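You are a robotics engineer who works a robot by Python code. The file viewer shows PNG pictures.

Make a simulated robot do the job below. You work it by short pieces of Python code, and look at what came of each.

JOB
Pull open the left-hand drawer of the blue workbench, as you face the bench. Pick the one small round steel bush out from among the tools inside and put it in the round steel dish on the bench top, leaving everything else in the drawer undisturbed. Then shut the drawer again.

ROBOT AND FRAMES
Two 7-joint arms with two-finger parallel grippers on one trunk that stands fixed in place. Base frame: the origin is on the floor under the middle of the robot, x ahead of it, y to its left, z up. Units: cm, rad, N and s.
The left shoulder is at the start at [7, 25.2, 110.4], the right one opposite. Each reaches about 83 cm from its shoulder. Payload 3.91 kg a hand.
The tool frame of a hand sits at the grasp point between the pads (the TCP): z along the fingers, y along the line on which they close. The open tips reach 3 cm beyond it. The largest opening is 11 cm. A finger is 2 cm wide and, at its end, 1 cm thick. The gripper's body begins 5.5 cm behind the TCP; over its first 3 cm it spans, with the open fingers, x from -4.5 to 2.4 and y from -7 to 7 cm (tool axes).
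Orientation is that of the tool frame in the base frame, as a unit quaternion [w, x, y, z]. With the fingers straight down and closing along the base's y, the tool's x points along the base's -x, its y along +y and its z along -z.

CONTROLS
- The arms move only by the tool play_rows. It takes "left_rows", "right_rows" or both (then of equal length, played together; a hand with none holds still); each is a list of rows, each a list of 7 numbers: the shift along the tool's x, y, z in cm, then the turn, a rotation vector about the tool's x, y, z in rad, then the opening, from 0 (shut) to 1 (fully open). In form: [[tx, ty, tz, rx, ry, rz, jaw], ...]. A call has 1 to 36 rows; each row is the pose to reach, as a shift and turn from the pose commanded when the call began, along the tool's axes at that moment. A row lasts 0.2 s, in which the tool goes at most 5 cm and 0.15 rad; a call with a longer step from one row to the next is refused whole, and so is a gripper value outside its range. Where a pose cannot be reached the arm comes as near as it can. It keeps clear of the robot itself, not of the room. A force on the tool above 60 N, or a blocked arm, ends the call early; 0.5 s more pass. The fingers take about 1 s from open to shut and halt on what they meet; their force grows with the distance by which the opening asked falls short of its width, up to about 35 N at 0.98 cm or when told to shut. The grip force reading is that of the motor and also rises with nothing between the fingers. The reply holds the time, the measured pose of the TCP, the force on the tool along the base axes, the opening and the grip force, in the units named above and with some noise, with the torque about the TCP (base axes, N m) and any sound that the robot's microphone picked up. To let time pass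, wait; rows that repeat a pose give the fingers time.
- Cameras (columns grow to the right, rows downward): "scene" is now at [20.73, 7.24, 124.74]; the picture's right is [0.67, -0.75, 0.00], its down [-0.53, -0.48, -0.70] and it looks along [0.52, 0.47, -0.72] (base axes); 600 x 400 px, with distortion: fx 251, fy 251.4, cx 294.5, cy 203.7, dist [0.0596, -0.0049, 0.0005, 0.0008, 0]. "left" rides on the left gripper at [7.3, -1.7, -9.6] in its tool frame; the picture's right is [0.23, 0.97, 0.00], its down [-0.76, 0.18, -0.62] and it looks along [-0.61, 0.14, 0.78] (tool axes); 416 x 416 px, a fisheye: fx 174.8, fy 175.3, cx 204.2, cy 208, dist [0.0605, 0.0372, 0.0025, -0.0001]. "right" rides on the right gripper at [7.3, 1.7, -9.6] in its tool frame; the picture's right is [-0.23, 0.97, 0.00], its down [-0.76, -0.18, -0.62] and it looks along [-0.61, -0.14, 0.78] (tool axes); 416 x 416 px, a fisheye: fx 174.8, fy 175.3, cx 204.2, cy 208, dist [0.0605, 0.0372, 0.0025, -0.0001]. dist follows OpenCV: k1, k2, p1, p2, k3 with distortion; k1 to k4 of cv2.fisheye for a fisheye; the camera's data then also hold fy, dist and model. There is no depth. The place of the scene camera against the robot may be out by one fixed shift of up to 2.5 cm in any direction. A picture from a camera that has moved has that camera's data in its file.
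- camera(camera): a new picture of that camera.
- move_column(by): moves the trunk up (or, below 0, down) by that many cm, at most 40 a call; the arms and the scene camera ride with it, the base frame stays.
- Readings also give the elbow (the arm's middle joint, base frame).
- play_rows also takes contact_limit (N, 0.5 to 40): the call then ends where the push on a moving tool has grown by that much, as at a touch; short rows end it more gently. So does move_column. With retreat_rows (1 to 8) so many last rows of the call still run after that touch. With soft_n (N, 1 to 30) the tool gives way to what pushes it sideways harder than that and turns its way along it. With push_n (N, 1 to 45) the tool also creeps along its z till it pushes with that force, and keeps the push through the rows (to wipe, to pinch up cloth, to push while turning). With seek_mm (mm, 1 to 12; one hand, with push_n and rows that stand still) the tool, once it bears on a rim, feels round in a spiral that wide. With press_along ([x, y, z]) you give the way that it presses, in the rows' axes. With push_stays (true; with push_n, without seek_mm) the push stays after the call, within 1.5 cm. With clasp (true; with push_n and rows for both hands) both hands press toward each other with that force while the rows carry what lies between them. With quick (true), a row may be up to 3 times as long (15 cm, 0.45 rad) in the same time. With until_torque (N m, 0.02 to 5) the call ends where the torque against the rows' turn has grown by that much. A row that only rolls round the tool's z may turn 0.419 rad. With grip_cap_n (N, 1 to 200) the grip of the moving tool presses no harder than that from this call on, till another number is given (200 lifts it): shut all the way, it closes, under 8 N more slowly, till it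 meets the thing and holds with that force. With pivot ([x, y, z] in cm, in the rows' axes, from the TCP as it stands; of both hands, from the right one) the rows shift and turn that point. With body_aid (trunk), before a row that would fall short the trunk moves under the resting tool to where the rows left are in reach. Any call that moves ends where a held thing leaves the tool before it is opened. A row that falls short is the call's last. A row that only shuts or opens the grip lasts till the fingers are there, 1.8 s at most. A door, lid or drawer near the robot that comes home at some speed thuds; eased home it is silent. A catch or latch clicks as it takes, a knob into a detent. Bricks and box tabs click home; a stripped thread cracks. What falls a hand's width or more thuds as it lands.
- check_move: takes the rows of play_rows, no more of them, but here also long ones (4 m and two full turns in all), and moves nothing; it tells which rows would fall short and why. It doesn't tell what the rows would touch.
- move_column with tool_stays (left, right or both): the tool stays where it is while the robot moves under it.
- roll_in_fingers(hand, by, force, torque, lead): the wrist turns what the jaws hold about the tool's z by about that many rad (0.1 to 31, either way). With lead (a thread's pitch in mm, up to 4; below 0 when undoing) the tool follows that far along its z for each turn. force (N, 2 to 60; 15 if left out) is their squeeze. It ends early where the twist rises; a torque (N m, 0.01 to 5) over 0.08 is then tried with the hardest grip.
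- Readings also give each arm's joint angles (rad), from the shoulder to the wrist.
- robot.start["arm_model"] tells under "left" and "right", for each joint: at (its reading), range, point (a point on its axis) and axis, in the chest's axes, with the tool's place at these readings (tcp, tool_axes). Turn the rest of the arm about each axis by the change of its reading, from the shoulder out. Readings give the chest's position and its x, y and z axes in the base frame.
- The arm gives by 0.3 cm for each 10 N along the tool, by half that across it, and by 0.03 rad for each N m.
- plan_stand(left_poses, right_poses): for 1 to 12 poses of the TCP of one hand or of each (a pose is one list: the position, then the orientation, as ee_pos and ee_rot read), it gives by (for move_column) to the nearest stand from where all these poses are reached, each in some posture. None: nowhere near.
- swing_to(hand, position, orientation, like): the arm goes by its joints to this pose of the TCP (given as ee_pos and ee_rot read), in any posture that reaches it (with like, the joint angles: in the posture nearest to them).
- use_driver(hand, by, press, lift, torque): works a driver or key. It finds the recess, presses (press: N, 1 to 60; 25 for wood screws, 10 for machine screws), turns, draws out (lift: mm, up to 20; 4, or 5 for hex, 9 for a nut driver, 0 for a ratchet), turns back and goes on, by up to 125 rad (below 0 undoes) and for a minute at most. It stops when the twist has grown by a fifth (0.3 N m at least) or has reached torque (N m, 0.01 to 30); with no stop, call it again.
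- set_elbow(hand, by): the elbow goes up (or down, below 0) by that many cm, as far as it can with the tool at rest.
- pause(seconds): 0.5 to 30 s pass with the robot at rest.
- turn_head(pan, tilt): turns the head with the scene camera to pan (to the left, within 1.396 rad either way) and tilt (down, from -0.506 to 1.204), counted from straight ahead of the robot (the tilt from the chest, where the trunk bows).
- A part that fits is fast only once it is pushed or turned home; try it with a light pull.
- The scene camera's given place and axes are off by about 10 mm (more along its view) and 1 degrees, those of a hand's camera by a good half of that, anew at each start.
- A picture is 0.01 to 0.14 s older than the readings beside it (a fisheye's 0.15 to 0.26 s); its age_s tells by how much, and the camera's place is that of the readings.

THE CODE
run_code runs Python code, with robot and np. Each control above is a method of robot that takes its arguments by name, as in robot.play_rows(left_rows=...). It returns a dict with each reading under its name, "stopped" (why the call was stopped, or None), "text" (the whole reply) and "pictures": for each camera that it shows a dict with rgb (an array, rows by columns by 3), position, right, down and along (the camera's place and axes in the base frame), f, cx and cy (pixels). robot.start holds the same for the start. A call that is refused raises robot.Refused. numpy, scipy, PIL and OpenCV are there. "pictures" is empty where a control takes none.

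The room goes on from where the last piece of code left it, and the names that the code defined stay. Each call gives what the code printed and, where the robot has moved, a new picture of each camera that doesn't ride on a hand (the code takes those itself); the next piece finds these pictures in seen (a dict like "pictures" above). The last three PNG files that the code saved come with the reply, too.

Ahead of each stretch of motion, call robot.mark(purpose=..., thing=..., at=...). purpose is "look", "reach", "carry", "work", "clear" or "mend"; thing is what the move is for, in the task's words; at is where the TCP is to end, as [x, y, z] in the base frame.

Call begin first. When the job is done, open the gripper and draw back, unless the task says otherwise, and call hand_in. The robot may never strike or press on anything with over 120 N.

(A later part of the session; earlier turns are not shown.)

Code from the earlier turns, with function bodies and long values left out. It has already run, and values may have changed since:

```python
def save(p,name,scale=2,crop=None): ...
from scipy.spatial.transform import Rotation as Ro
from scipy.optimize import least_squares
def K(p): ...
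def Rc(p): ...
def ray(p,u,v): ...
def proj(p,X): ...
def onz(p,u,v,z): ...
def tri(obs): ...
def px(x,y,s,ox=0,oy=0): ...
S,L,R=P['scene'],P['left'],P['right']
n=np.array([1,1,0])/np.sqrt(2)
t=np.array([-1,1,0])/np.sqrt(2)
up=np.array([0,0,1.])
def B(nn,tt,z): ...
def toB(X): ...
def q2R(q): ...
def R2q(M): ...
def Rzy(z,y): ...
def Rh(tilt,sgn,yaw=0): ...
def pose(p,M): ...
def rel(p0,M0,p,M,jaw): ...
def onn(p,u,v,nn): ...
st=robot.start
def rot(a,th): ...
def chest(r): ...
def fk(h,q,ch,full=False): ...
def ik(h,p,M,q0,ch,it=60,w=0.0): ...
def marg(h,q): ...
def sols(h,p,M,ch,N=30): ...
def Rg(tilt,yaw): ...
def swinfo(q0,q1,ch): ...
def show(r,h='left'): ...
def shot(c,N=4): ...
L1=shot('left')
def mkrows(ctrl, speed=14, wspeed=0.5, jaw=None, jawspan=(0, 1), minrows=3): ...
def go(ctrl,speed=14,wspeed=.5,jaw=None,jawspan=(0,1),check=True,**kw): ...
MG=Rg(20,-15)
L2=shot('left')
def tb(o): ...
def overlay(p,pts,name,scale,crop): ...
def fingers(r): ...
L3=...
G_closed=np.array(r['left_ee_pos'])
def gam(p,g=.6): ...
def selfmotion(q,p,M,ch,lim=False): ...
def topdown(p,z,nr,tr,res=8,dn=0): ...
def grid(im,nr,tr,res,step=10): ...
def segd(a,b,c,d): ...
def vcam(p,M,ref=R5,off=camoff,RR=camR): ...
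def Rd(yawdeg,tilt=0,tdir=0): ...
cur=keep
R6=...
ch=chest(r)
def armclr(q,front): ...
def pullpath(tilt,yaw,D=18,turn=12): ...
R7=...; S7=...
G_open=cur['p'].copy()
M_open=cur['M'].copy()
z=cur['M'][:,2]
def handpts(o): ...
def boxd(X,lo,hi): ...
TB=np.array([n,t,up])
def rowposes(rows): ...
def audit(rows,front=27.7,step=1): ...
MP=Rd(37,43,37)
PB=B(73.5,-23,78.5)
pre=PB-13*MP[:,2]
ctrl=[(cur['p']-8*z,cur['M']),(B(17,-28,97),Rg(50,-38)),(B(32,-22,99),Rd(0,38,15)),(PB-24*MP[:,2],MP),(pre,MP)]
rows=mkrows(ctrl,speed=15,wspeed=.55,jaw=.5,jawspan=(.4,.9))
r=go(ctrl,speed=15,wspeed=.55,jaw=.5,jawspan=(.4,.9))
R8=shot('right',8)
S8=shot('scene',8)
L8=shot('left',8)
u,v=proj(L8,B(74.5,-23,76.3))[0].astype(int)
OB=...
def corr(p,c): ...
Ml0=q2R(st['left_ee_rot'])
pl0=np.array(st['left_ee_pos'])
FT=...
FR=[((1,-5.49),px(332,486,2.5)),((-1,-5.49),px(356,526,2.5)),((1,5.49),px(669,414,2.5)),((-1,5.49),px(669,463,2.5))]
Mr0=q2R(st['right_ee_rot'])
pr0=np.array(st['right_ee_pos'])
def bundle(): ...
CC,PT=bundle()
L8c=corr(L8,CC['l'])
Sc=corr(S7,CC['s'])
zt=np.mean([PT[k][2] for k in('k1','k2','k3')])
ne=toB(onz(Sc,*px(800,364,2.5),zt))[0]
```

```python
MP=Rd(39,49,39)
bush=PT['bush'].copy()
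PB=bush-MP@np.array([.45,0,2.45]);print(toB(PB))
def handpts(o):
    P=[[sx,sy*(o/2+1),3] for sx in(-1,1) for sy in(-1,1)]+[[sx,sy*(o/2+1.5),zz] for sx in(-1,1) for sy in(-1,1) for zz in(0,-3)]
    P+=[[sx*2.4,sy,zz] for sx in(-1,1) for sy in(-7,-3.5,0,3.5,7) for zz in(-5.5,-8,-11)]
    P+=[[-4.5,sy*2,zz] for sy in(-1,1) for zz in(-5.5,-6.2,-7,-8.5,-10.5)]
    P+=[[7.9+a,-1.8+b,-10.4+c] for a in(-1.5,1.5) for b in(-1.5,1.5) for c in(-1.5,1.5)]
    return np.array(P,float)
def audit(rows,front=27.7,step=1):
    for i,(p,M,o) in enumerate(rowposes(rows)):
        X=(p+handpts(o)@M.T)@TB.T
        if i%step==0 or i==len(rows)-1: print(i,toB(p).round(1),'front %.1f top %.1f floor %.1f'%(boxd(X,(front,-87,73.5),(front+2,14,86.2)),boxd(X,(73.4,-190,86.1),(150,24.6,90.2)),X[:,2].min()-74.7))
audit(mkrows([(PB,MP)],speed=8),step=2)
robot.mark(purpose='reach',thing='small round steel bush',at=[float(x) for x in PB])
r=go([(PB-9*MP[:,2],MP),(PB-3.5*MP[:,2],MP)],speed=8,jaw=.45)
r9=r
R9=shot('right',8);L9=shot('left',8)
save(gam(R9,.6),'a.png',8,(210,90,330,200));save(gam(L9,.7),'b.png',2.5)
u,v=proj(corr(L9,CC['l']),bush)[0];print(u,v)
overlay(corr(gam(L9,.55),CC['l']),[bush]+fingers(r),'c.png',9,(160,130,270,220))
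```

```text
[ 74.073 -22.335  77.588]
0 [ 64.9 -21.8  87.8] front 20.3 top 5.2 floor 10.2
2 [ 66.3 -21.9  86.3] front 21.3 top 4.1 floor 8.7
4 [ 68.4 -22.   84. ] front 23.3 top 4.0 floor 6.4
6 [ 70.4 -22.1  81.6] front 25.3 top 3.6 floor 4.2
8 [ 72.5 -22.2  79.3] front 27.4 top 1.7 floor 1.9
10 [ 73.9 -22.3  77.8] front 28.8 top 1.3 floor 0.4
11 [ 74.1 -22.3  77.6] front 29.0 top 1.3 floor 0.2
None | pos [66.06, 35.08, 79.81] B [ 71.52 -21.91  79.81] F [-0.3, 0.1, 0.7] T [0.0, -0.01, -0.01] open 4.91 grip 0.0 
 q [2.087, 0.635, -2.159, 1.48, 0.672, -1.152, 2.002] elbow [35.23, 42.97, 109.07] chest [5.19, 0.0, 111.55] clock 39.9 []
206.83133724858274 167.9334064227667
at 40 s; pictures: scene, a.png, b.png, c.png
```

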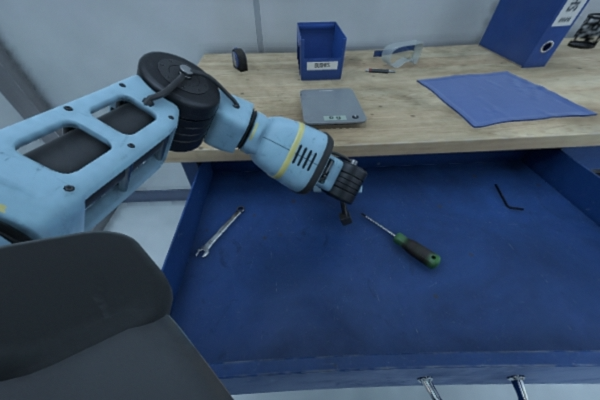

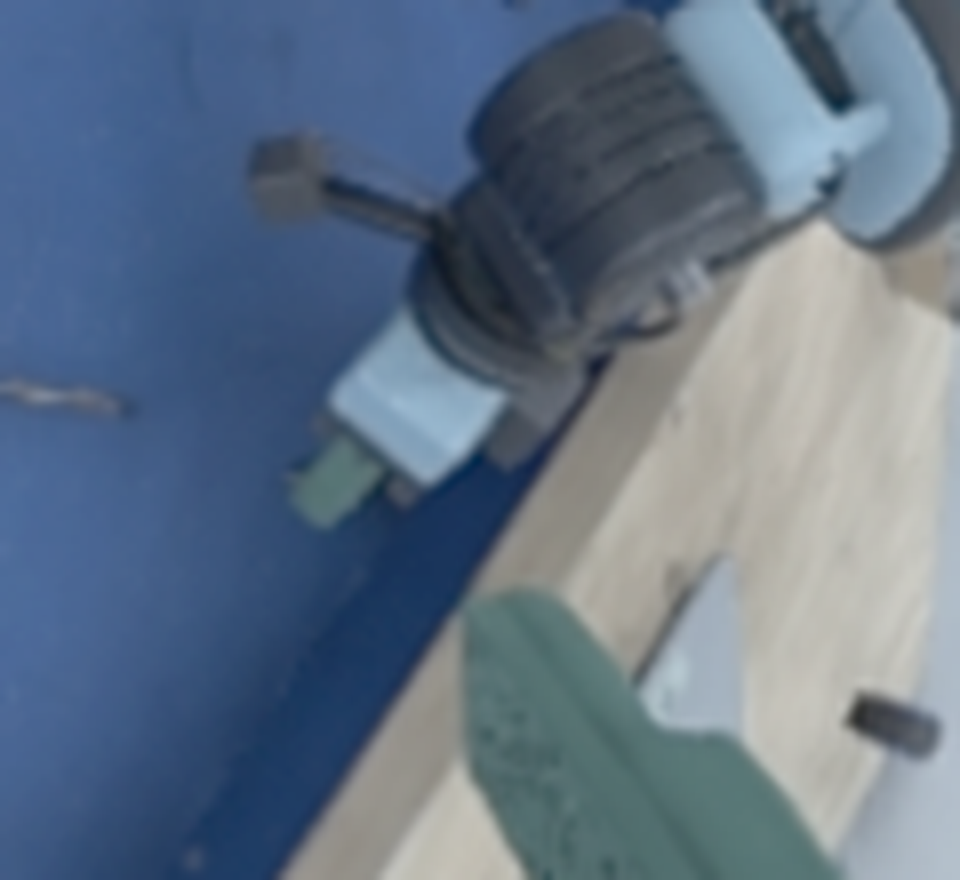

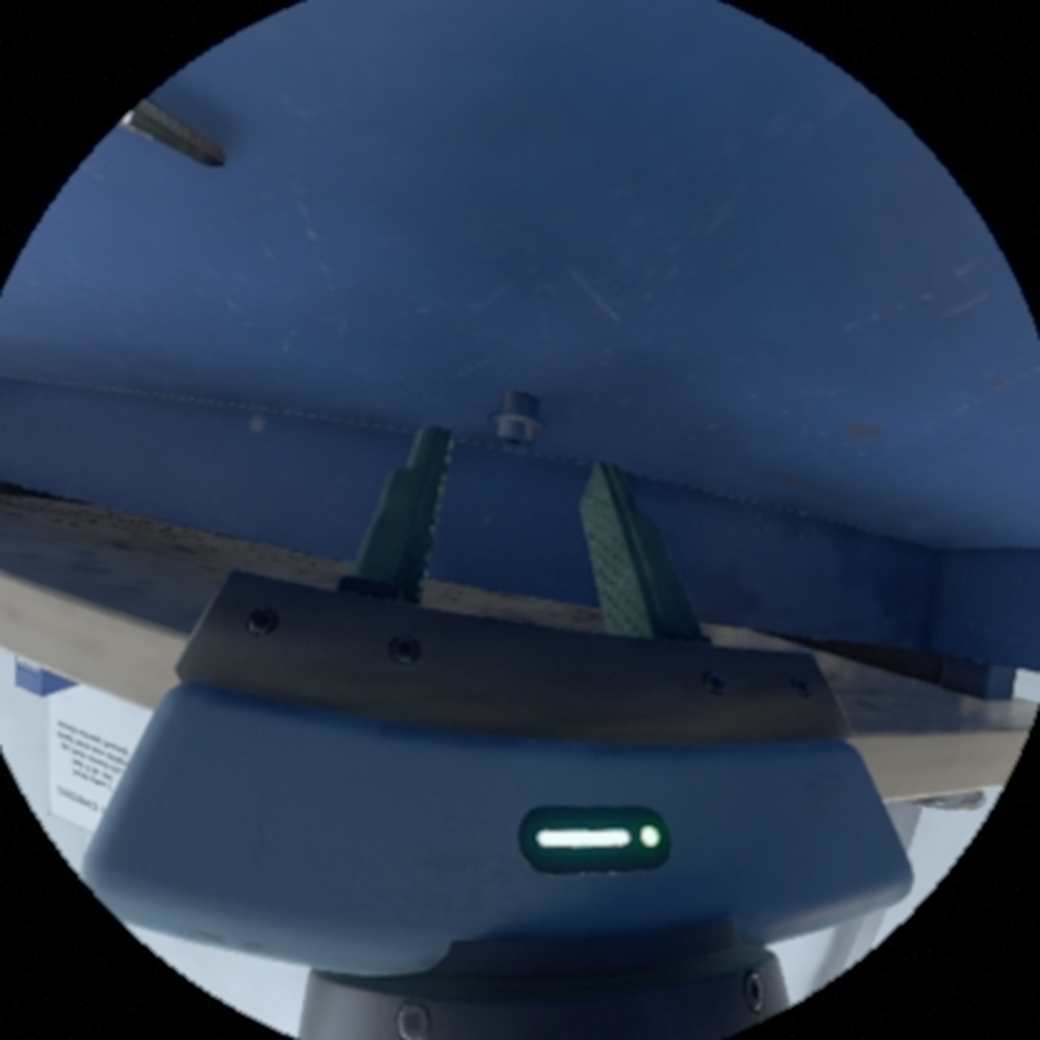

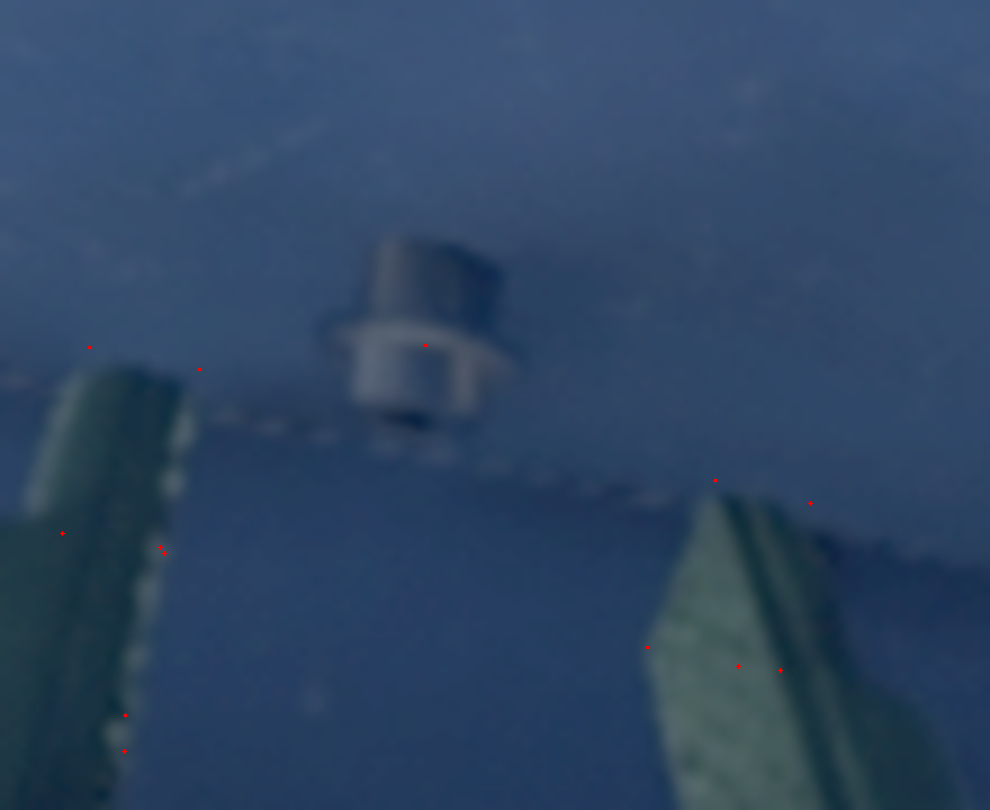

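```python
OB['bush']=[('l',L8,px(500,487,14,175,106)),('r',R7,px(362,325,24,234,137)),('l',L9,px(421,349,9,160,130))]
OB['hole']=[('l',L8,px(480,547,14,175,106)),('l',L9,px(408,421,9,160,130))]
OB['tip'].append(('l',L9,px(224,160,2.5)))
OB['wspot'].append(('l',L9,px(257,424,2.5)))
OB['BL'].append(('l',L9,px(937,549,2.5)))
OB['rust']=[('l',L8,px(746,330,2.5)),('l',L9,px(862,430,2.5))]
CC,PT=bundle()
L9c=corr(L9,CC['l'])
print('base front',toB(onn(L9c,*px(438,240,9,160,130),toB(PT['bush'])[0]-.75)))
print('sizes',[np.linalg.norm(ray(L9c,*px(*a,9,160,130))-ray(L9c,*px(*b,9,160,130)))*np.linalg.norm(PT['bush']-L9c['position']) for a,b in [((320,332),(522,368)),((365,275),(503,298))]])
print('edge',toB(onn(L9c,*px(880,733,2.5),73.5)),toB(onn(L9c,*px(150,622,2.5),73.5)))
print(cur['p']-r['left_ee_pos'],Ro.from_matrix(cur['M'].T@q2R(r['left_ee_rot'])).as_rotvec())
```

```text
[-0.489 -0.114  0.593  0.003 -0.007  0.004] [-0.498  0.037 -0.392  0.008  0.013  0.001] [ 0.585 -0.452  0.528 -0.006  0.003  0.008] [0.906 2.755] rms 0.6791725701896616
corner [73.87 24.5  90.1 ] [0.17 0.34 0.35]
k1 [74.36 11.35 90.34] [0.17 0.22 0.29]
k2 [74.59  7.41 90.29] [0.17 0.2  0.27]
k3 [ 74.26 -14.97  90.17] [0.19 0.15 0.19]
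shelf [80.53 15.51 23.32] [0.41 0.75 1.48]
mount [ 79.39 -28.44  79.98] [0.26 0.15 0.1 ]
spot [ 79.24 -23.25  79.84] [0.21 0.22 0.11]
label [113.97 -23.03  95.51] [0.79 0.59 0.29]
tip [ 64.41 -28.55  75.17] [0.18 0.1  0.16]
bush [ 75.67 -22.51  75.7 ] [0.23 0.25 0.16]
ring [67.44  3.21 75.3 ] [0.15 0.28 0.26]
wspot [ 84.61 -38.74  75.75] [0.31 0.19 0.17]
BL [84.66 13.88 74.78] [0.18 0.38 0.25]
hex1 [ 63.11 -69.23  75.59] [0.62 0.21 0.53]
hex2 [ 72.63 -68.41  75.54] [0.7  0.25 0.51]
sd [ 48.78 -39.69  77.74] [0.18 0.18 0.29]
hole [ 75.6  -22.53  76.55] [0.28 0.28 0.18]
rust [ 70.53 -10.89  74.66] [0.12 0.29 0.19]
base front [ 74.918 -22.572  74.71 ]
sizes [np.float64(2.2365146868033796), np.float64(1.5187833188613462)]
edge [73.5   -4.238 86.108] [ 73.5  -34.93  85.93]
[ 0.058 -0.158  0.074] [ 0.003  0.004 -0.004]
at 40 s; pictures: none, as the robot has not moved
```

```python
bush=PT['bush'].copy()
PB=bush-MP@np.array([.42,0,2.38]);PB[2]=77.6;print(toB(PB))
robot.mark(purpose='reach',thing='small round steel bush',at=[float(x) for x in PB])
r=go([(PB,MP)],speed=3,jaw=.38,contact_limit=4)
if not r['stopped']:
    r=robot.play_rows(left_rows=[[0,0,0,0,0,0,0]],grip_cap_n=15);cur['jaw']=0;show(r)
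r10=r
L10=shot('left',8);R10=shot('right',6)
overlay(corr(gam(L10,.55),CC['l']),[bush]+fingers(r),'c.png',9,(160,150,270,240));save(gam(R10,.6),'a.png',8,(210,90,330,200))
```

```text
[ 74.156 -22.346  77.6  ]
None | pos [68.19, 36.78, 77.46] B [ 74.22 -22.21  77.46] F [0.1, 0.0, 0.7] T [0.04, 0.0, 0.02] open 4.27 grip 0.1 
 q [2.019, 0.602, -2.147, 1.323, 0.668, -1.058, 1.96] elbow [35.62, 41.97, 107.39] chest [5.18, 0.0, 111.55] clock 42.1 []
None | pos [68.22, 36.75, 77.52] B [ 74.22 -22.25  77.52] F [-0.2, 0.3, 1.0] T [-0.01, 0.0, 0.02] open 2.3 grip 13.1 
 q [2.018, 0.599, -2.145, 1.321, 0.667, -1.063, 1.96] elbow [35.84, 41.93, 107.16] chest [5.18, 0.0, 111.55] clock 43.6 []
at 44 s; pictures: scene, c.png, a.png
```

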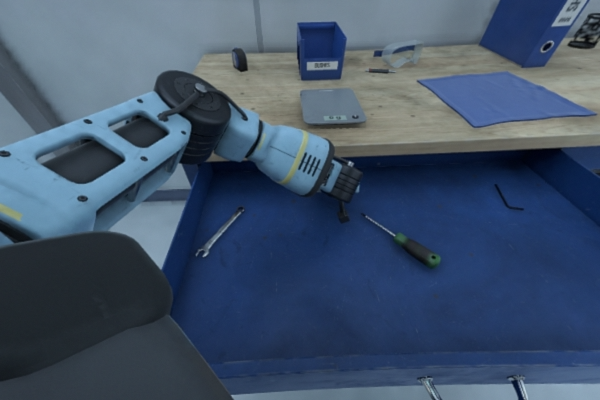

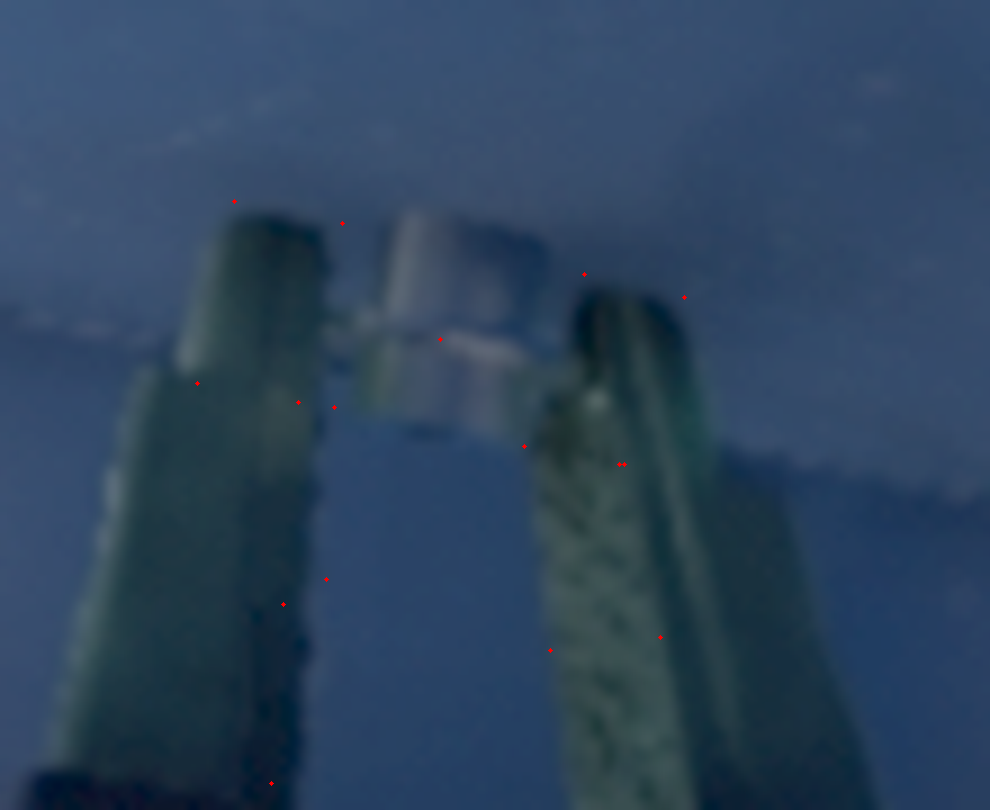

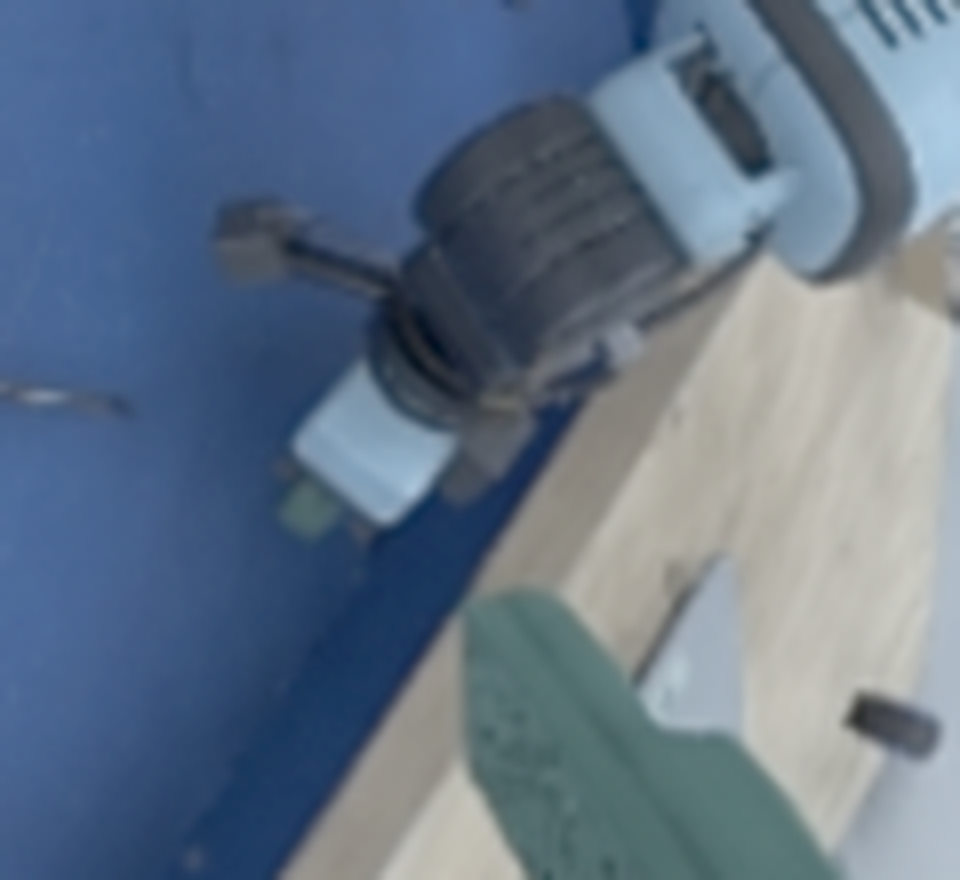

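```python
Sc=corr(S,CC['s']);Lc=corr(L,CC['l']);R6c=corr(R6,CC['r'])
rim=[(Sc,[px(x,y,8,140,80) for x,y in [(143,275),(180,212),(280,160),(440,130),(190,325),(330,349),(480,325),(570,290),(627,215)]]),
     (Lc,[px(x,y,8,260,170) for x,y in [(275,205),(390,173),(480,175),(545,230),(567,310),(525,415),(450,490),(385,528),(205,248)]])]
def f(x):
    return [np.linalg.norm(onz(p,*uv,x[2])[:2]-x[:2])-x[3] for p,l in rim for uv in l]
s=least_squares(f,[49,68,94,7]);print(s.x,toB(s.x[:3]),np.abs(s.fun).max())
dish=s.x.copy()
circ=[dish[:3]+dish[3]*np.array([np.cos(a),np.sin(a),0]) for a in np.linspace(0,6.28,24)]
overlay(R6c,circ,'a.png',12,(305,85,360,140))
MD=Rd(52,38,52)
hd=np.array([np.cos(np.radians(52)),np.sin(np.radians(52)),0])
off=q2R(r10['left_ee_rot']).T@(bush-r10['left_ee_pos']);print(off)
PD=np.array([dish[0],dish[1],90.2+.3+1.05])+0.5*hd-MD@off
hov=PD+up*4.0
ctrl=[(PB-12*MP[:,2]+up*1,MP),(B(58,-20,93),MP),(B(62,-5,106),Rd(46,42,46)),(hov-hd*4+up*9,MD),(hov,MD)]
rows=mkrows(ctrl,speed=13);audit(rows);print(robot.check_move(left_rows=rows+[rel(cur['p'],cur['M'],PD,MD,0)])['text'])
circ=np.array([dish[:3]+dish[3]*np.array([np.cos(a),np.sin(a),0]) for a in np.linspace(0,6.28,90)])
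def rimclr(p,M,o): return np.linalg.norm((p+handpts(o)@M.T)[:,None]-circ[None],axis=2).min().round(1)
print([float(rimclr(p,M,2.3)) for p,M,o in rowposes(rows)],rimclr(PD,MD,4))
q=np.array(r10['left_joint angles'])
for p,M,o in rowposes(rows): q,e=ik('left',p,M,q,ch)
print(q,toB(fk('left',q,ch,True)[2][3]))
```

```text
[49.726 71.02  94.737  7.427] [85.38  15.057 94.737] 0.4230737578808652
[ 0.416 -0.1    2.297]
0 [ 73.9 -22.3  77.9] front 28.7 top 1.3 floor 0.5
1 [ 73.  -22.2  78.8] front 27.9 top 1.5 floor 1.4
2 [ 71.5 -22.   80.2] front 26.4 top 2.9 floor 2.8
3 [ 69.8 -21.7  82.1] front 24.7 top 4.3 floor 4.6
4 [ 68.2 -21.2  83.9] front 23.1 top 4.1 floor 6.5
5 [ 66.7 -20.4  85.8] front 21.6 top 4.0 floor 8.4
6 [ 65.5 -19.4  87.8] front 20.6 top 4.9 floor 10.4
7 [ 64.7 -18.1  89.8] front 20.1 top 5.8 floor 12.3
8 [ 64.2 -16.6  91.7] front 20.3 top 6.3 floor 14.2
9 [ 64.  -14.8  93.5] front 20.9 top 6.8 floor 16.0
10 [ 64.2 -12.9  95.1] front 21.9 top 7.2 floor 17.6
11 [ 64.7 -11.   96.6] front 23.2 top 7.7 floor 19.1
12 [65.3 -8.9 97.9] front 24.6 top 8.2 floor 20.4
13 [66.2 -6.9 99.1] front 26.1 top 8.4 floor 21.5
14 [ 67.2  -4.8 100.1] front 27.7 top 8.5 floor 22.5
15 [ 68.4  -2.7 100.9] front 29.2 top 8.7 floor 23.3
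16 [ 69.7  -0.7 101.6] front 30.8 top 8.9 floor 24.0
17 [ 71.1   1.4 102.2] front 32.4 top 9.1 floor 24.5
18 [ 72.5   3.4 102.5] front 33.9 top 9.4 floor 24.9
19 [ 74.1   5.3 102.8] front 35.4 top 9.6 floor 25.1
20 [ 75.7   7.3 102.8] front 36.9 top 9.7 floor 25.2
21 [ 77.4   9.1 102.7] front 38.4 top 9.5 floor 25.0
22 [ 79.1  10.9 102.3] front 39.8 top 9.1 floor 24.6
23 [ 80.9  12.5 101.5] front 41.1 top 8.4 floor 23.9
24 [ 82.6  14.  100.4] front 42.2 top 7.2 floor 22.7
25 [84.  14.8 99. ] front 42.9 top 5.9 floor 21.4
26 [84.6 15.1 98. ] front 43.2 top 4.8 floor 20.3
27 [84.8 15.1 97.6] front 43.2 top 4.4 floor 19.9
every row is in reach
[27.9, 27.9, 27.8, 27.8, 27.8, 27.7, 27.5, 27.0, 26.4, 25.5, 24.3, 22.4, 20.5, 18.5, 16.5, 14.5, 12.5, 10.7, 9.0, 7.3, 5.9, 5.0, 4.6, 4.3, 4.8, 5.3, 4.8, 4.5] 1.8
[ 2.666  1.526 -2.108  1.532  1.05  -1.219  0.995] [ 49.35   33.243 111.207]
at 44 s; pictures: scene, a.png
```

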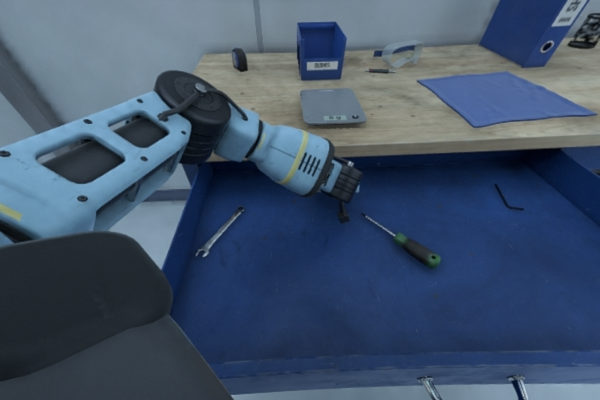

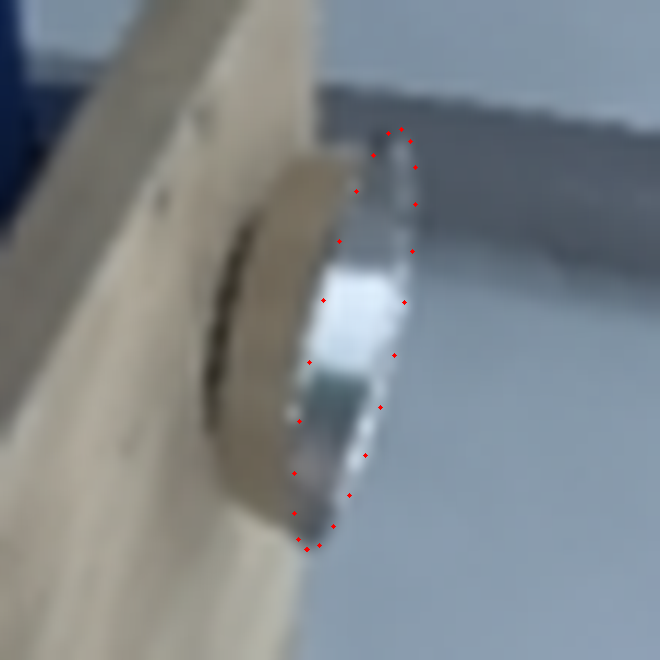

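```python
MD=Rd(62,35,62);hd=np.array([np.cos(np.radians(62)),np.sin(np.radians(62)),0])
PD=np.array([dish[0],dish[1],90.2+.3+1.05])+0.3*hd-MD@off
hov=PD+up*2.5
ctrl=[(PB-12*MP[:,2]+up*.5,MP),(B(58,-20,93),MP),(B(62,-5,106),Rd(50,42,50)),(hov-hd*3+up*10,MD),(hov,MD)]
rows=mkrows(ctrl,speed=13)
zo=M_open[:,2]
back=[(PD,MD),(PD+up*9-hd*4,MD),(B(55,-8,100),Rd(30,36,35)),(B(30,-25,96),Rd(-10,40,10)),(B(20.5,-30,89),Rg(47,-33)),(G_open-4*zo,M_open),(G_open,M_open)]
c=robot.check_move(left_rows=rows[1::2]+[rel(cur['p'],cur['M'],p,M,0) for p,M in back])['text'];print(c)
if 'every' in c:
    robot.mark(purpose='carry',thing='small round steel bush',at=[float(x) for x in PD])
    r=go(ctrl,speed=13);r11=r
    L11=shot('left',6);R11=shot('right',6)
    save(gam(L11,.8),'a.png',2.5);save(R11,'b.png',8,(280,60,390,160));overlay(corr(gam(L11,.8),CC['l']),fingers(r),'c.png',9,(160,150,270,240))
```

```text
left hand would fall short: row 19 (row 19: the arm would meet the robot's body; short by 2.8 cm and 0.175 rad; another posture of the arm reaches the last pose; with body_aid the robot looks for a place from which the rows are in reach)
at 44 s; pictures: scene
```

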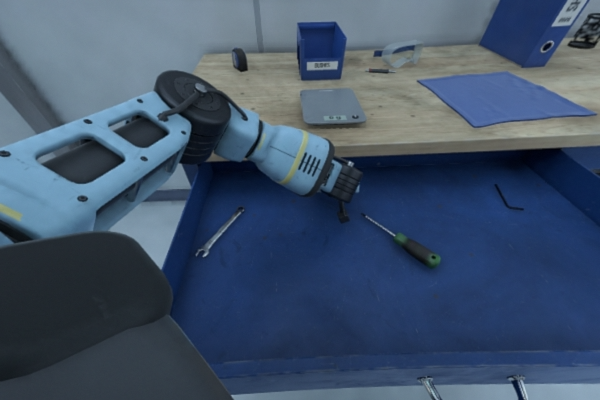

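```python
robot.mark(purpose='carry',thing='small round steel bush',at=[float(x) for x in PD])
r=go(ctrl,speed=13);r11=r
L11=shot('left',6);R11=shot('right',6)
save(gam(L11,.8),'a.png',2.5);save(R11,'b.png',8,(280,60,390,160));overlay(corr(gam(L11,.8),CC['l']),fingers(r),'c.png',9,(160,150,270,240))
```

```text
None | pos [49.14, 70.72, 95.79] B [84.75 15.26 95.79] F [-0.8, 0.7, -0.3] T [-0.03, -0.01, -0.01] open 2.3 grip 13.4 
 q [2.443, 1.466, -1.936, 1.47, 1.059, -1.292, 1.161] elbow [13.32, 57.9, 111.09] chest [5.23, -0.0, 111.31] clock 49.6 []
at 50 s; pictures: scene, a.png, b.png, c.png
```

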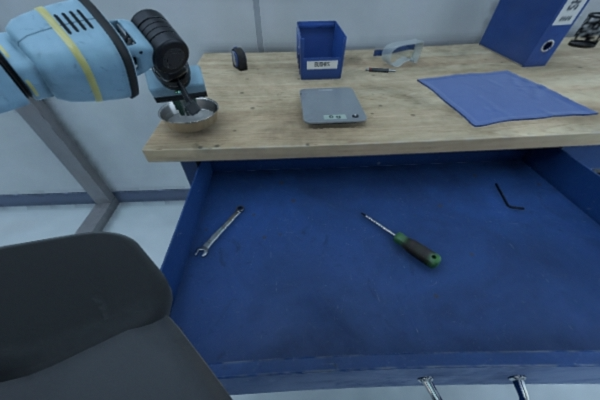

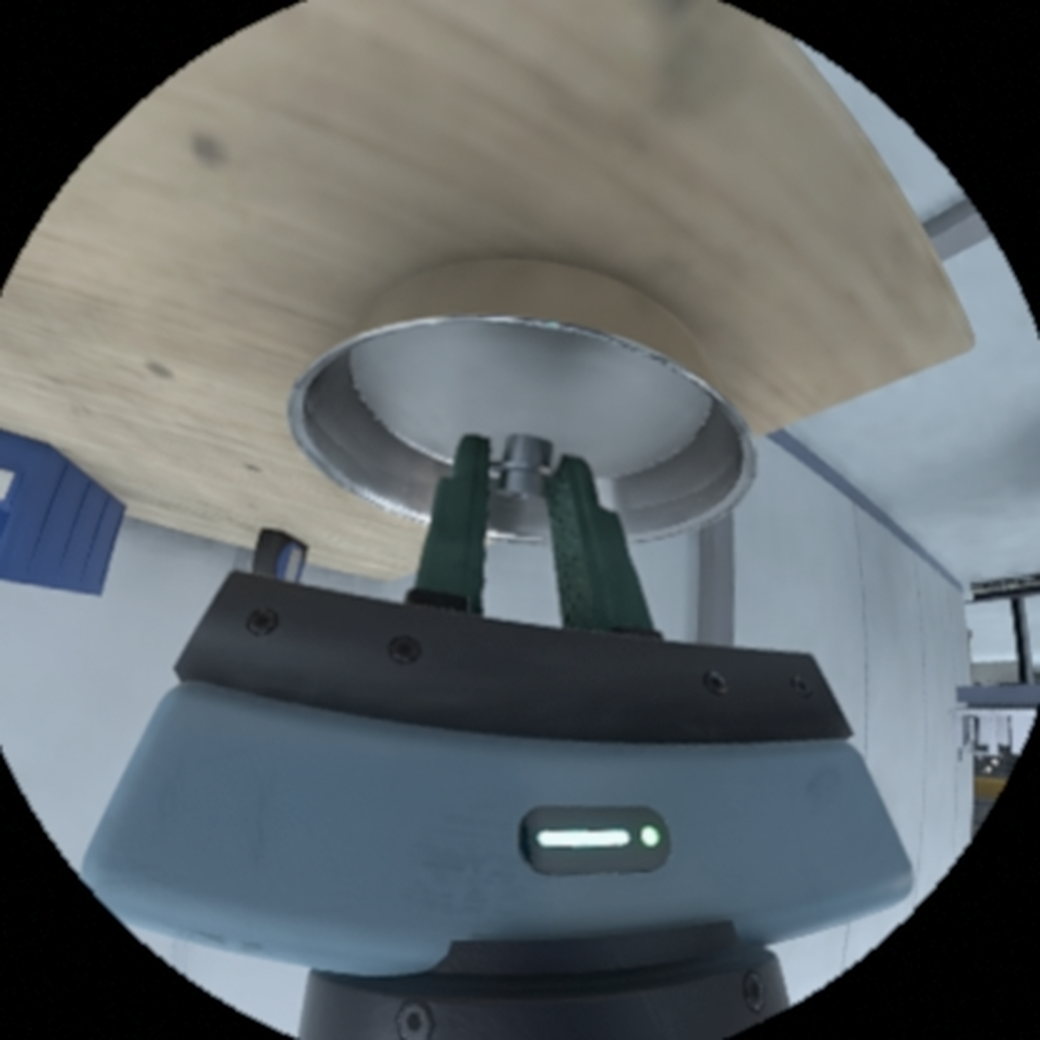

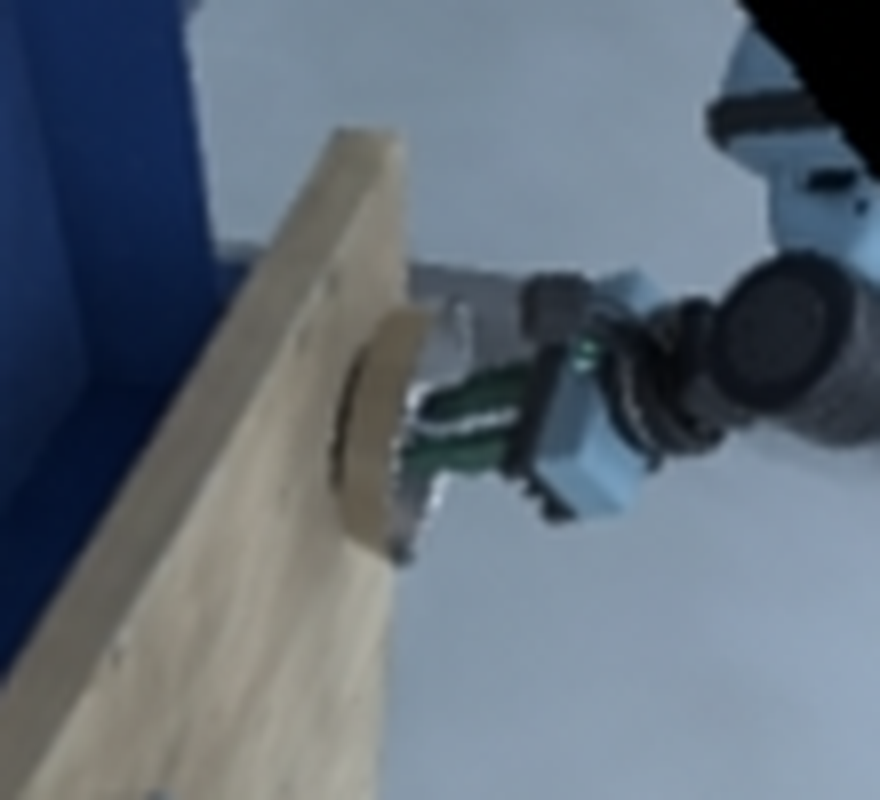

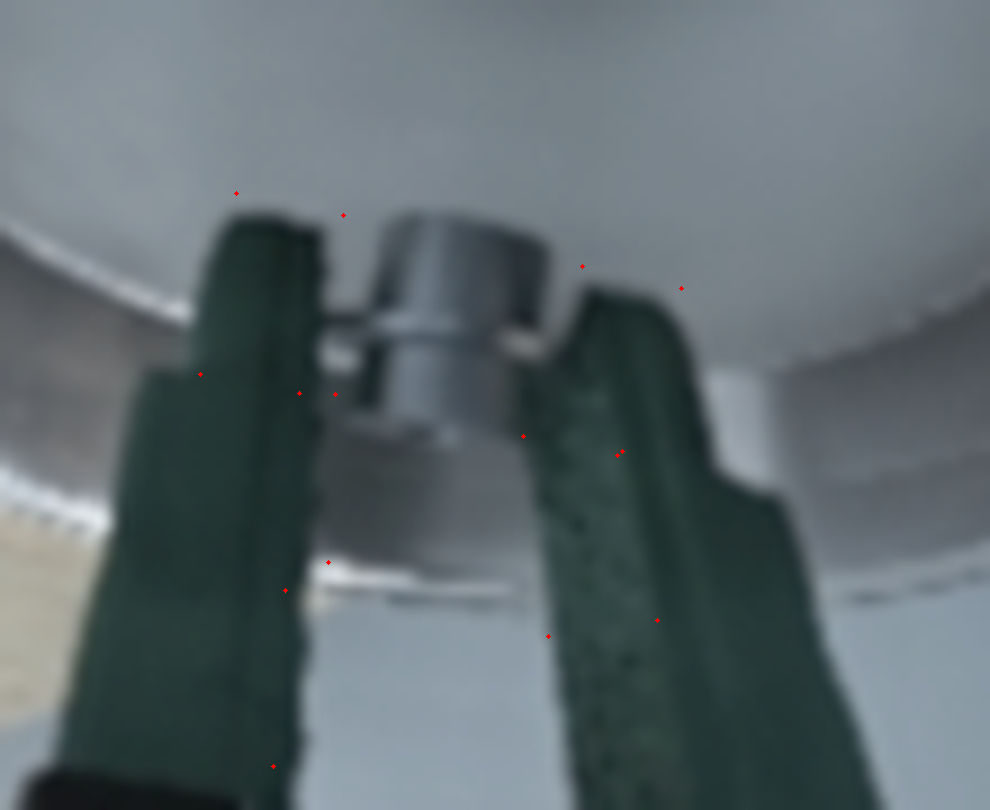

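```python
robot.mark(purpose='carry',thing='small round steel bush',at=[float(x) for x in PD])
r=go([(PD-up*.6,MD)],speed=1.6,contact_limit=2.5)
if r['stopped'] and r['left_ee_pos'][2]<94.3:
    robot.mark(purpose='clear',thing='small round steel bush',at=[float(x) for x in PD+up*9-hd*4])
    r=robot.play_rows(left_rows=[[0,0,0,0,0,0,.35]]);cur['jaw']=.35;show(r)
L12=shot('left',6);save(gam(L12,.8),'a.png',4,(90,110,330,270))
```

```text
stopped in row 7 (left hand): the force on the tool changed by as much as was asked; the commanded pose now lies on the row's line, as far along as the tool got | pos [49.08, 70.62, 94.41] B [84.64 15.23 94.41] F [-1.0, -0.5, 0.7] T [0.0, 0.02, -0.03] open 2.3 grip 13.5 
 q [2.412, 1.466, -1.941, 1.471, 1.052, -1.262, 1.182] elbow [13.48, 57.8, 111.35] chest [5.22, -0.0, 111.31] clock 51.6 []
at 52 s; pictures: scene, a.png
```

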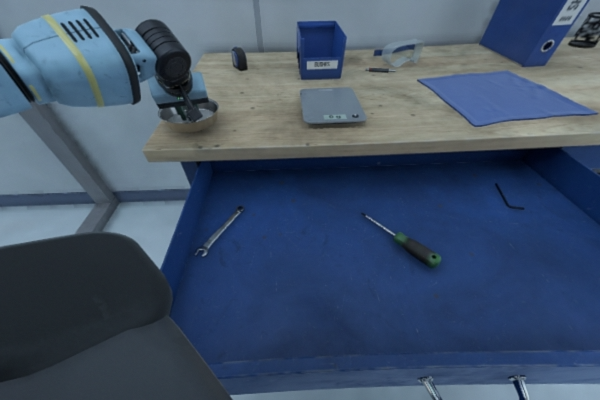

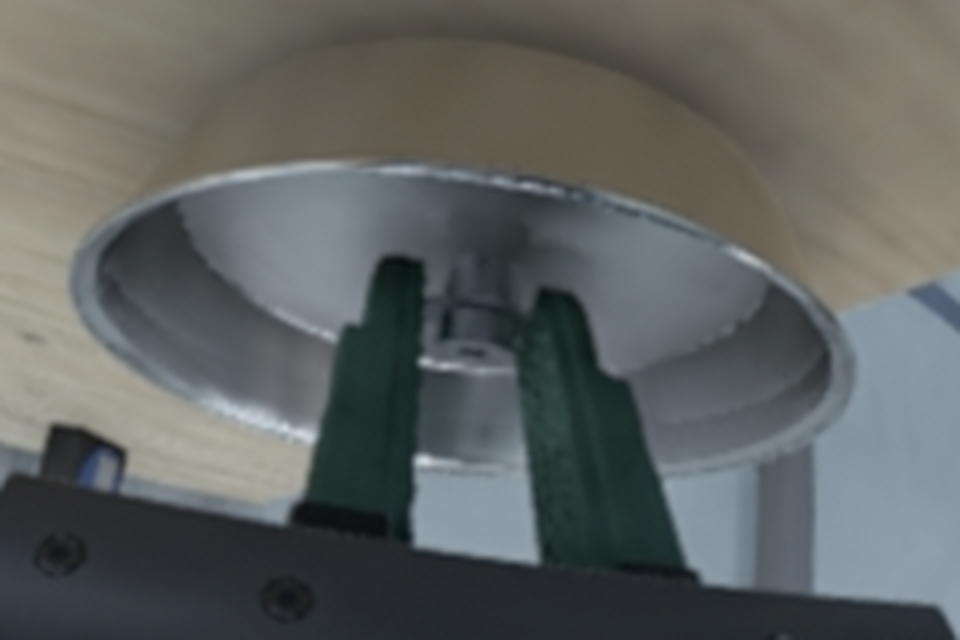

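```python
robot.mark(purpose='clear',thing='small round steel bush',at=[float(x) for x in cur['p']])
r=robot.play_rows(left_rows=[[0,0,0,0,0,0,.33]]);cur['jaw']=.33;show(r)
L13=shot('left',6);save(gam(L13,.8),'a.png',4,(90,110,330,270))
cur['p']=np.array(r['left_ee_pos']);cur['M']=q2R(r['left_ee_rot'])
print(Ro.from_matrix(Rg(45,-27.5).T@M_open).as_rotvec())
preH=G_open-4.5*zo
ctrl=[(cur['p']+up*13-hd*3,MD),(B(66,4,106),Rd(52,35,52)),(B(48,-14,98),Rd(25,33,30)),(B(30,-24,98),Rd(-5,33,15)),(B(19,-29,94),Rg(58,-35)),(preH,M_open)]
rows=mkrows(ctrl,speed=15,wspeed=.55,jaw=.28,jawspan=(.3,.7));audit(rows);print([float(rimclr(p,M,o)) for p,M,o in rowposes(rows)][:12]);print(robot.check_move(left_rows=rows)['text'])
```

```text
None | pos [49.09, 70.6, 94.42] B [84.63 15.21 94.42] F [-0.1, 0.7, 0.2] T [0.0, -0.01, 0.01] open 3.68 grip 0.0 
 q [2.412, 1.466, -1.941, 1.473, 1.052, -1.262, 1.182] elbow [13.48, 57.8, 111.35] chest [5.22, -0.0, 111.31] clock 52.2 []
[-0.011  0.006 -0.013]
0 [84.5 15.2 94.9] front 43.0 top 1.7 floor 17.2
1 [84.1 15.  96.3] front 43.1 top 3.0 floor 18.5
2 [82.9 14.4 98.4] front 42.7 top 5.1 floor 20.6
3 [ 81.1  13.2 100.3] front 41.7 top 7.1 floor 22.6
4 [ 78.9  11.8 101.6] front 40.3 top 8.4 floor 23.9
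5 [ 76.5  10.2 102.4] front 38.6 top 9.2 floor 24.7
6 [ 74.2   8.5 102.8] front 36.8 top 9.6 floor 25.1
7 [ 71.8   6.7 103. ] front 34.9 top 9.8 floor 25.3
8 [ 69.4   4.9 103.1] front 32.9 top 10.2 floor 25.3
9 [ 67.1   3.2 103. ] front 30.9 top 11.0 floor 25.2
10 [ 64.7   1.4 102.8] front 28.8 top 12.2 floor 25.0
11 [ 62.4  -0.4 102.5] front 26.7 top 13.4 floor 24.7
12 [ 60.1  -2.2 102.2] front 24.7 top 14.7 floor 24.3
13 [ 57.7  -3.9 101.8] front 22.7 top 16.1 floor 23.9
14 [ 55.4  -5.7 101.4] front 20.8 top 17.7 floor 23.5
15 [ 53.1  -7.4 101. ] front 19.1 top 19.4 floor 23.0
16 [ 50.7  -9.1 100.5] front 17.5 top 21.2 floor 22.6
17 [ 48.4 -10.9 100.1] front 16.0 top 23.1 floor 22.0
18 [ 46.  -12.6  99.5] front 14.8 top 25.1 floor 21.5
19 [ 43.7 -14.3  99. ] front 13.8 top 27.1 floor 20.9
20 [ 41.3 -15.9  98.4] front 13.0 top 29.2 floor 20.3
21 [ 38.9 -17.6  97.8] front 12.0 top 31.3 floor 19.6
22 [ 36.6 -19.2  97.2] front 9.8 top 33.5 floor 19.0
23 [ 34.2 -20.8  96.5] front 7.8 top 35.7 floor 18.2
24 [ 31.8 -22.4  95.7] front 6.1 top 37.9 floor 17.4
25 [ 29.5 -24.   94.8] front 4.9 top 40.1 floor 16.4
26 [ 27.2 -25.5  93.8] front 4.0 top 42.4 floor 15.3
27 [ 25.2 -27.   92.7] front 4.0 top 44.5 floor 14.1
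28 [ 23.3 -28.3  91.3] front 3.9 top 46.2 floor 12.7
29 [ 21.7 -29.7  89.6] front 3.1 top 47.7 floor 10.9
30 [ 20.6 -31.   87.3] front 3.2 top 48.9 floor 8.6
31 [ 20.2 -32.   85.1] front 3.5 top 49.3 floor 6.4
32 [ 20.2 -32.5  83.7] front 3.5 top 49.3 floor 5.0
33 [ 20.2 -32.7  83.3] front 3.5 top 49.3 floor 4.6
[3.2, 3.4, 4.1, 3.5, 3.8, 4.8, 6.5, 8.3, 10.3, 12.6, 15.0, 17.6]
every row is in reach
at 52 s; pictures: scene, a.png
```

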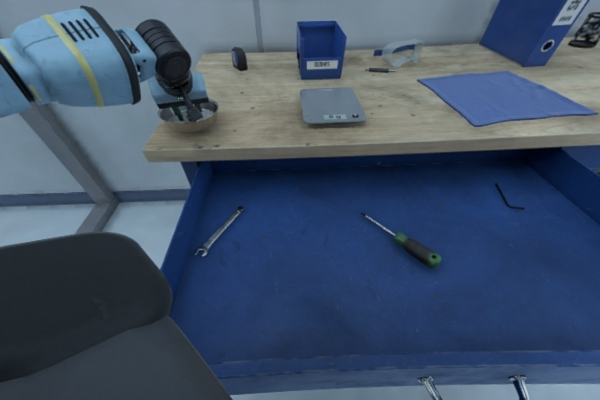

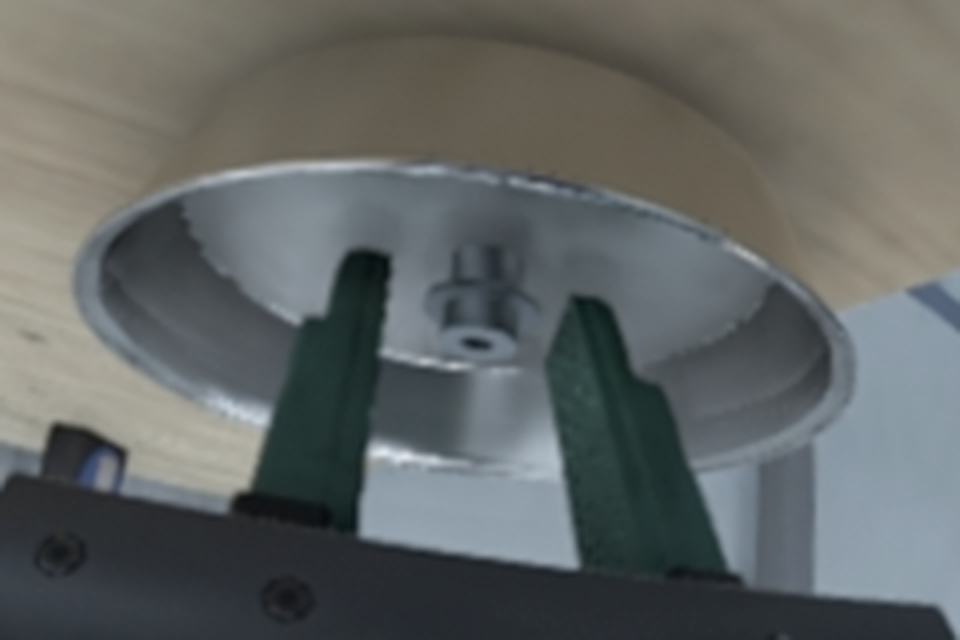

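```python
robot.mark(purpose='reach',thing='handle of the left-hand drawer',at=[float(x) for x in G_open])
r=go(ctrl,speed=15,wspeed=.55,jaw=.28,jawspan=(.3,.7))
L14=shot('left',4);S14=shot('scene',4)
bar_open=G_open+.8*zo; bar_closed=G_closed+.8*MG[:,2];print(toB(bar_open),toB(bar_closed))
overlay(corr(gam(L14,.8),CC['l']),[bar_open+k*t for k in(-2,0,2)]+fingers(r),'a.png',4,(110,60,340,270));save(S14,'b.png',8,(140,80,240,150))
def pushpose(k,Dtot):
    # k cm pushed in from fully open; the hand levels out while the drawer goes in
    f=np.clip((k-6)/28,0,1);M=Rg(45-25*f,-27.5+12.5*f);b=bar_open+(bar_closed-bar_open)*k/Dtot
    return b-.8*M[:,2],M
Dtot=(bar_closed-bar_open)@n;print(Dtot)
print(robot.check_move(left_rows=[rel(cur['p'],cur['M'],*pushpose(k,Dtot),.28) for k in np.linspace(0,Dtot+1,30)])['text'])
```

```text
None | pos [36.88, -8.02, 86.23] B [ 20.41 -31.75  86.23] F [-0.2, 0.4, -0.7] T [0.0, -0.01, 0.0] open 3.09 grip 0.1 
 q [2.126, -0.262, -1.962, 1.984, 0.867, -1.843, 1.372] elbow [38.39, 14.02, 110.18] chest [5.2, 0.01, 111.31] clock 59.6 []
[ 23.611 -35.091  79.973] [ 75.199 -35.237  80.026]
51.58792734670135
every row is in reach
at 60 s; pictures: scene, a.png, b.png
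```

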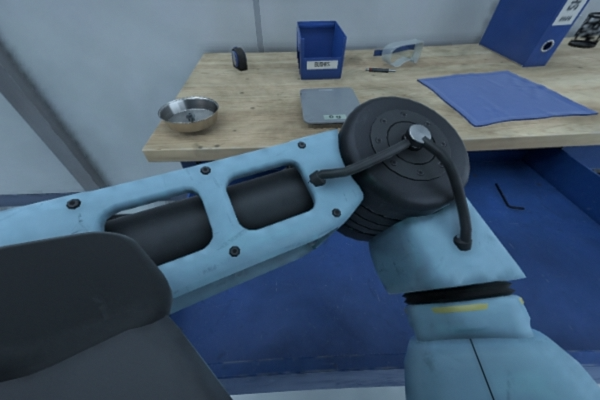

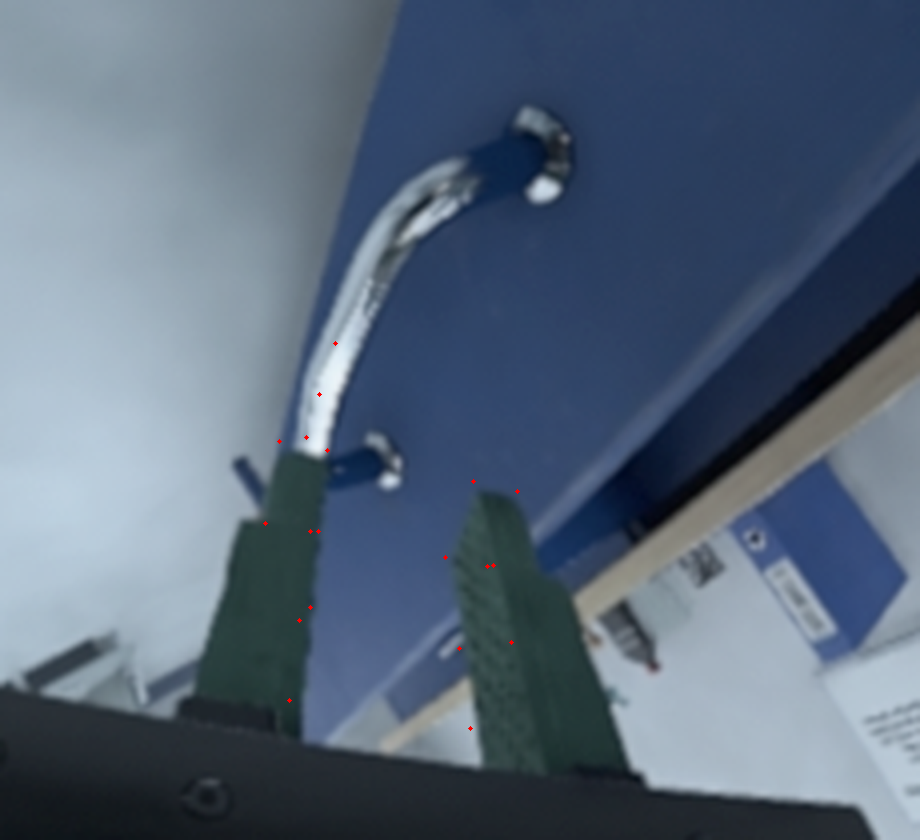

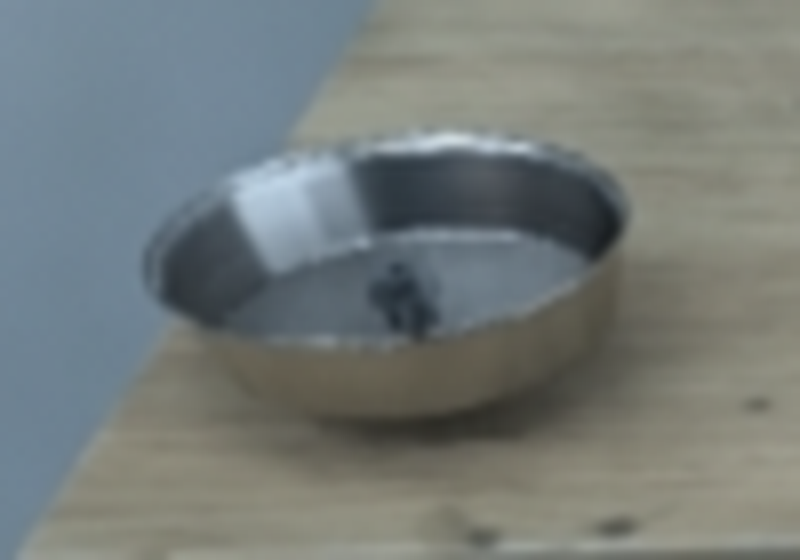

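```python
print(r['text'])
print(Ro.from_matrix(M_open.T@q2R(r['left_ee_rot'])).as_rotvec())
rr=robot.camera(camera='left');print(rr['text'][:300]);print(rr['pictures']['left']['position'],np.array(r['left_ee_pos'])+q2R(r['left_ee_rot'])@[7.3,-1.7,-9.6])
```

```text
clock: 59.6
left_ee_pos: [36.88, -8.02, 86.23]
left_ee_rot: [0.348, 0.405, 0.813, 0.231]
left_contact_force: [-0.2, 0.4, -0.7]
left_wrist_torque: [0.0, -0.01, 0.0]
left_opening: 3.09
left_finger_force: 0.1
left_joint angles: [2.126, -0.262, -1.962, 1.984, 0.867, -1.843, 1.372]
left_elbow: [38.39, 14.02, 110.18]
left hand out of reach, approached as far as the arm can: row 32 (row 32: the arm would meet the robot's body; short by 1.1 cm and 0.035 rad)
right_ee_pos: [63.52, -10.11, 104.2]
right_ee_rot: [-0.014, -0.161, 0.923, 0.35]
right_contact_force: [-0.5, 0.0, 0.2]
right_wrist_torque: [0.03, -0.01, -0.03]
right_opening: 10.97
right_finger_force: 0.1
right_joint angles: [2.047, 0.367, -1.154, 0.939, -1.173, 1.602, -2.848]
right_elbow: [38.9, -34.83, 110.31]
left joints allow a turn about the tool's z of: [0.0, -1.745]
trunk travel left (down, up): [-36.8, 14.7]
chest position: [5.2, 0.01, 111.31]
chest axes: [[0.8702, -0.0001, -0.4927], [0.0, 1.0, -0.0001], [0.4927, 0.0, 0.8702]]
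head pan, tilt: [0.73, 0.798]
[ 0.048 -0.009 -0.06 ]
taken
[25.8  -3.84 88.57] [25.666 -3.897 88.594]
at 60 s; pictures: none, as the robot has not moved
```

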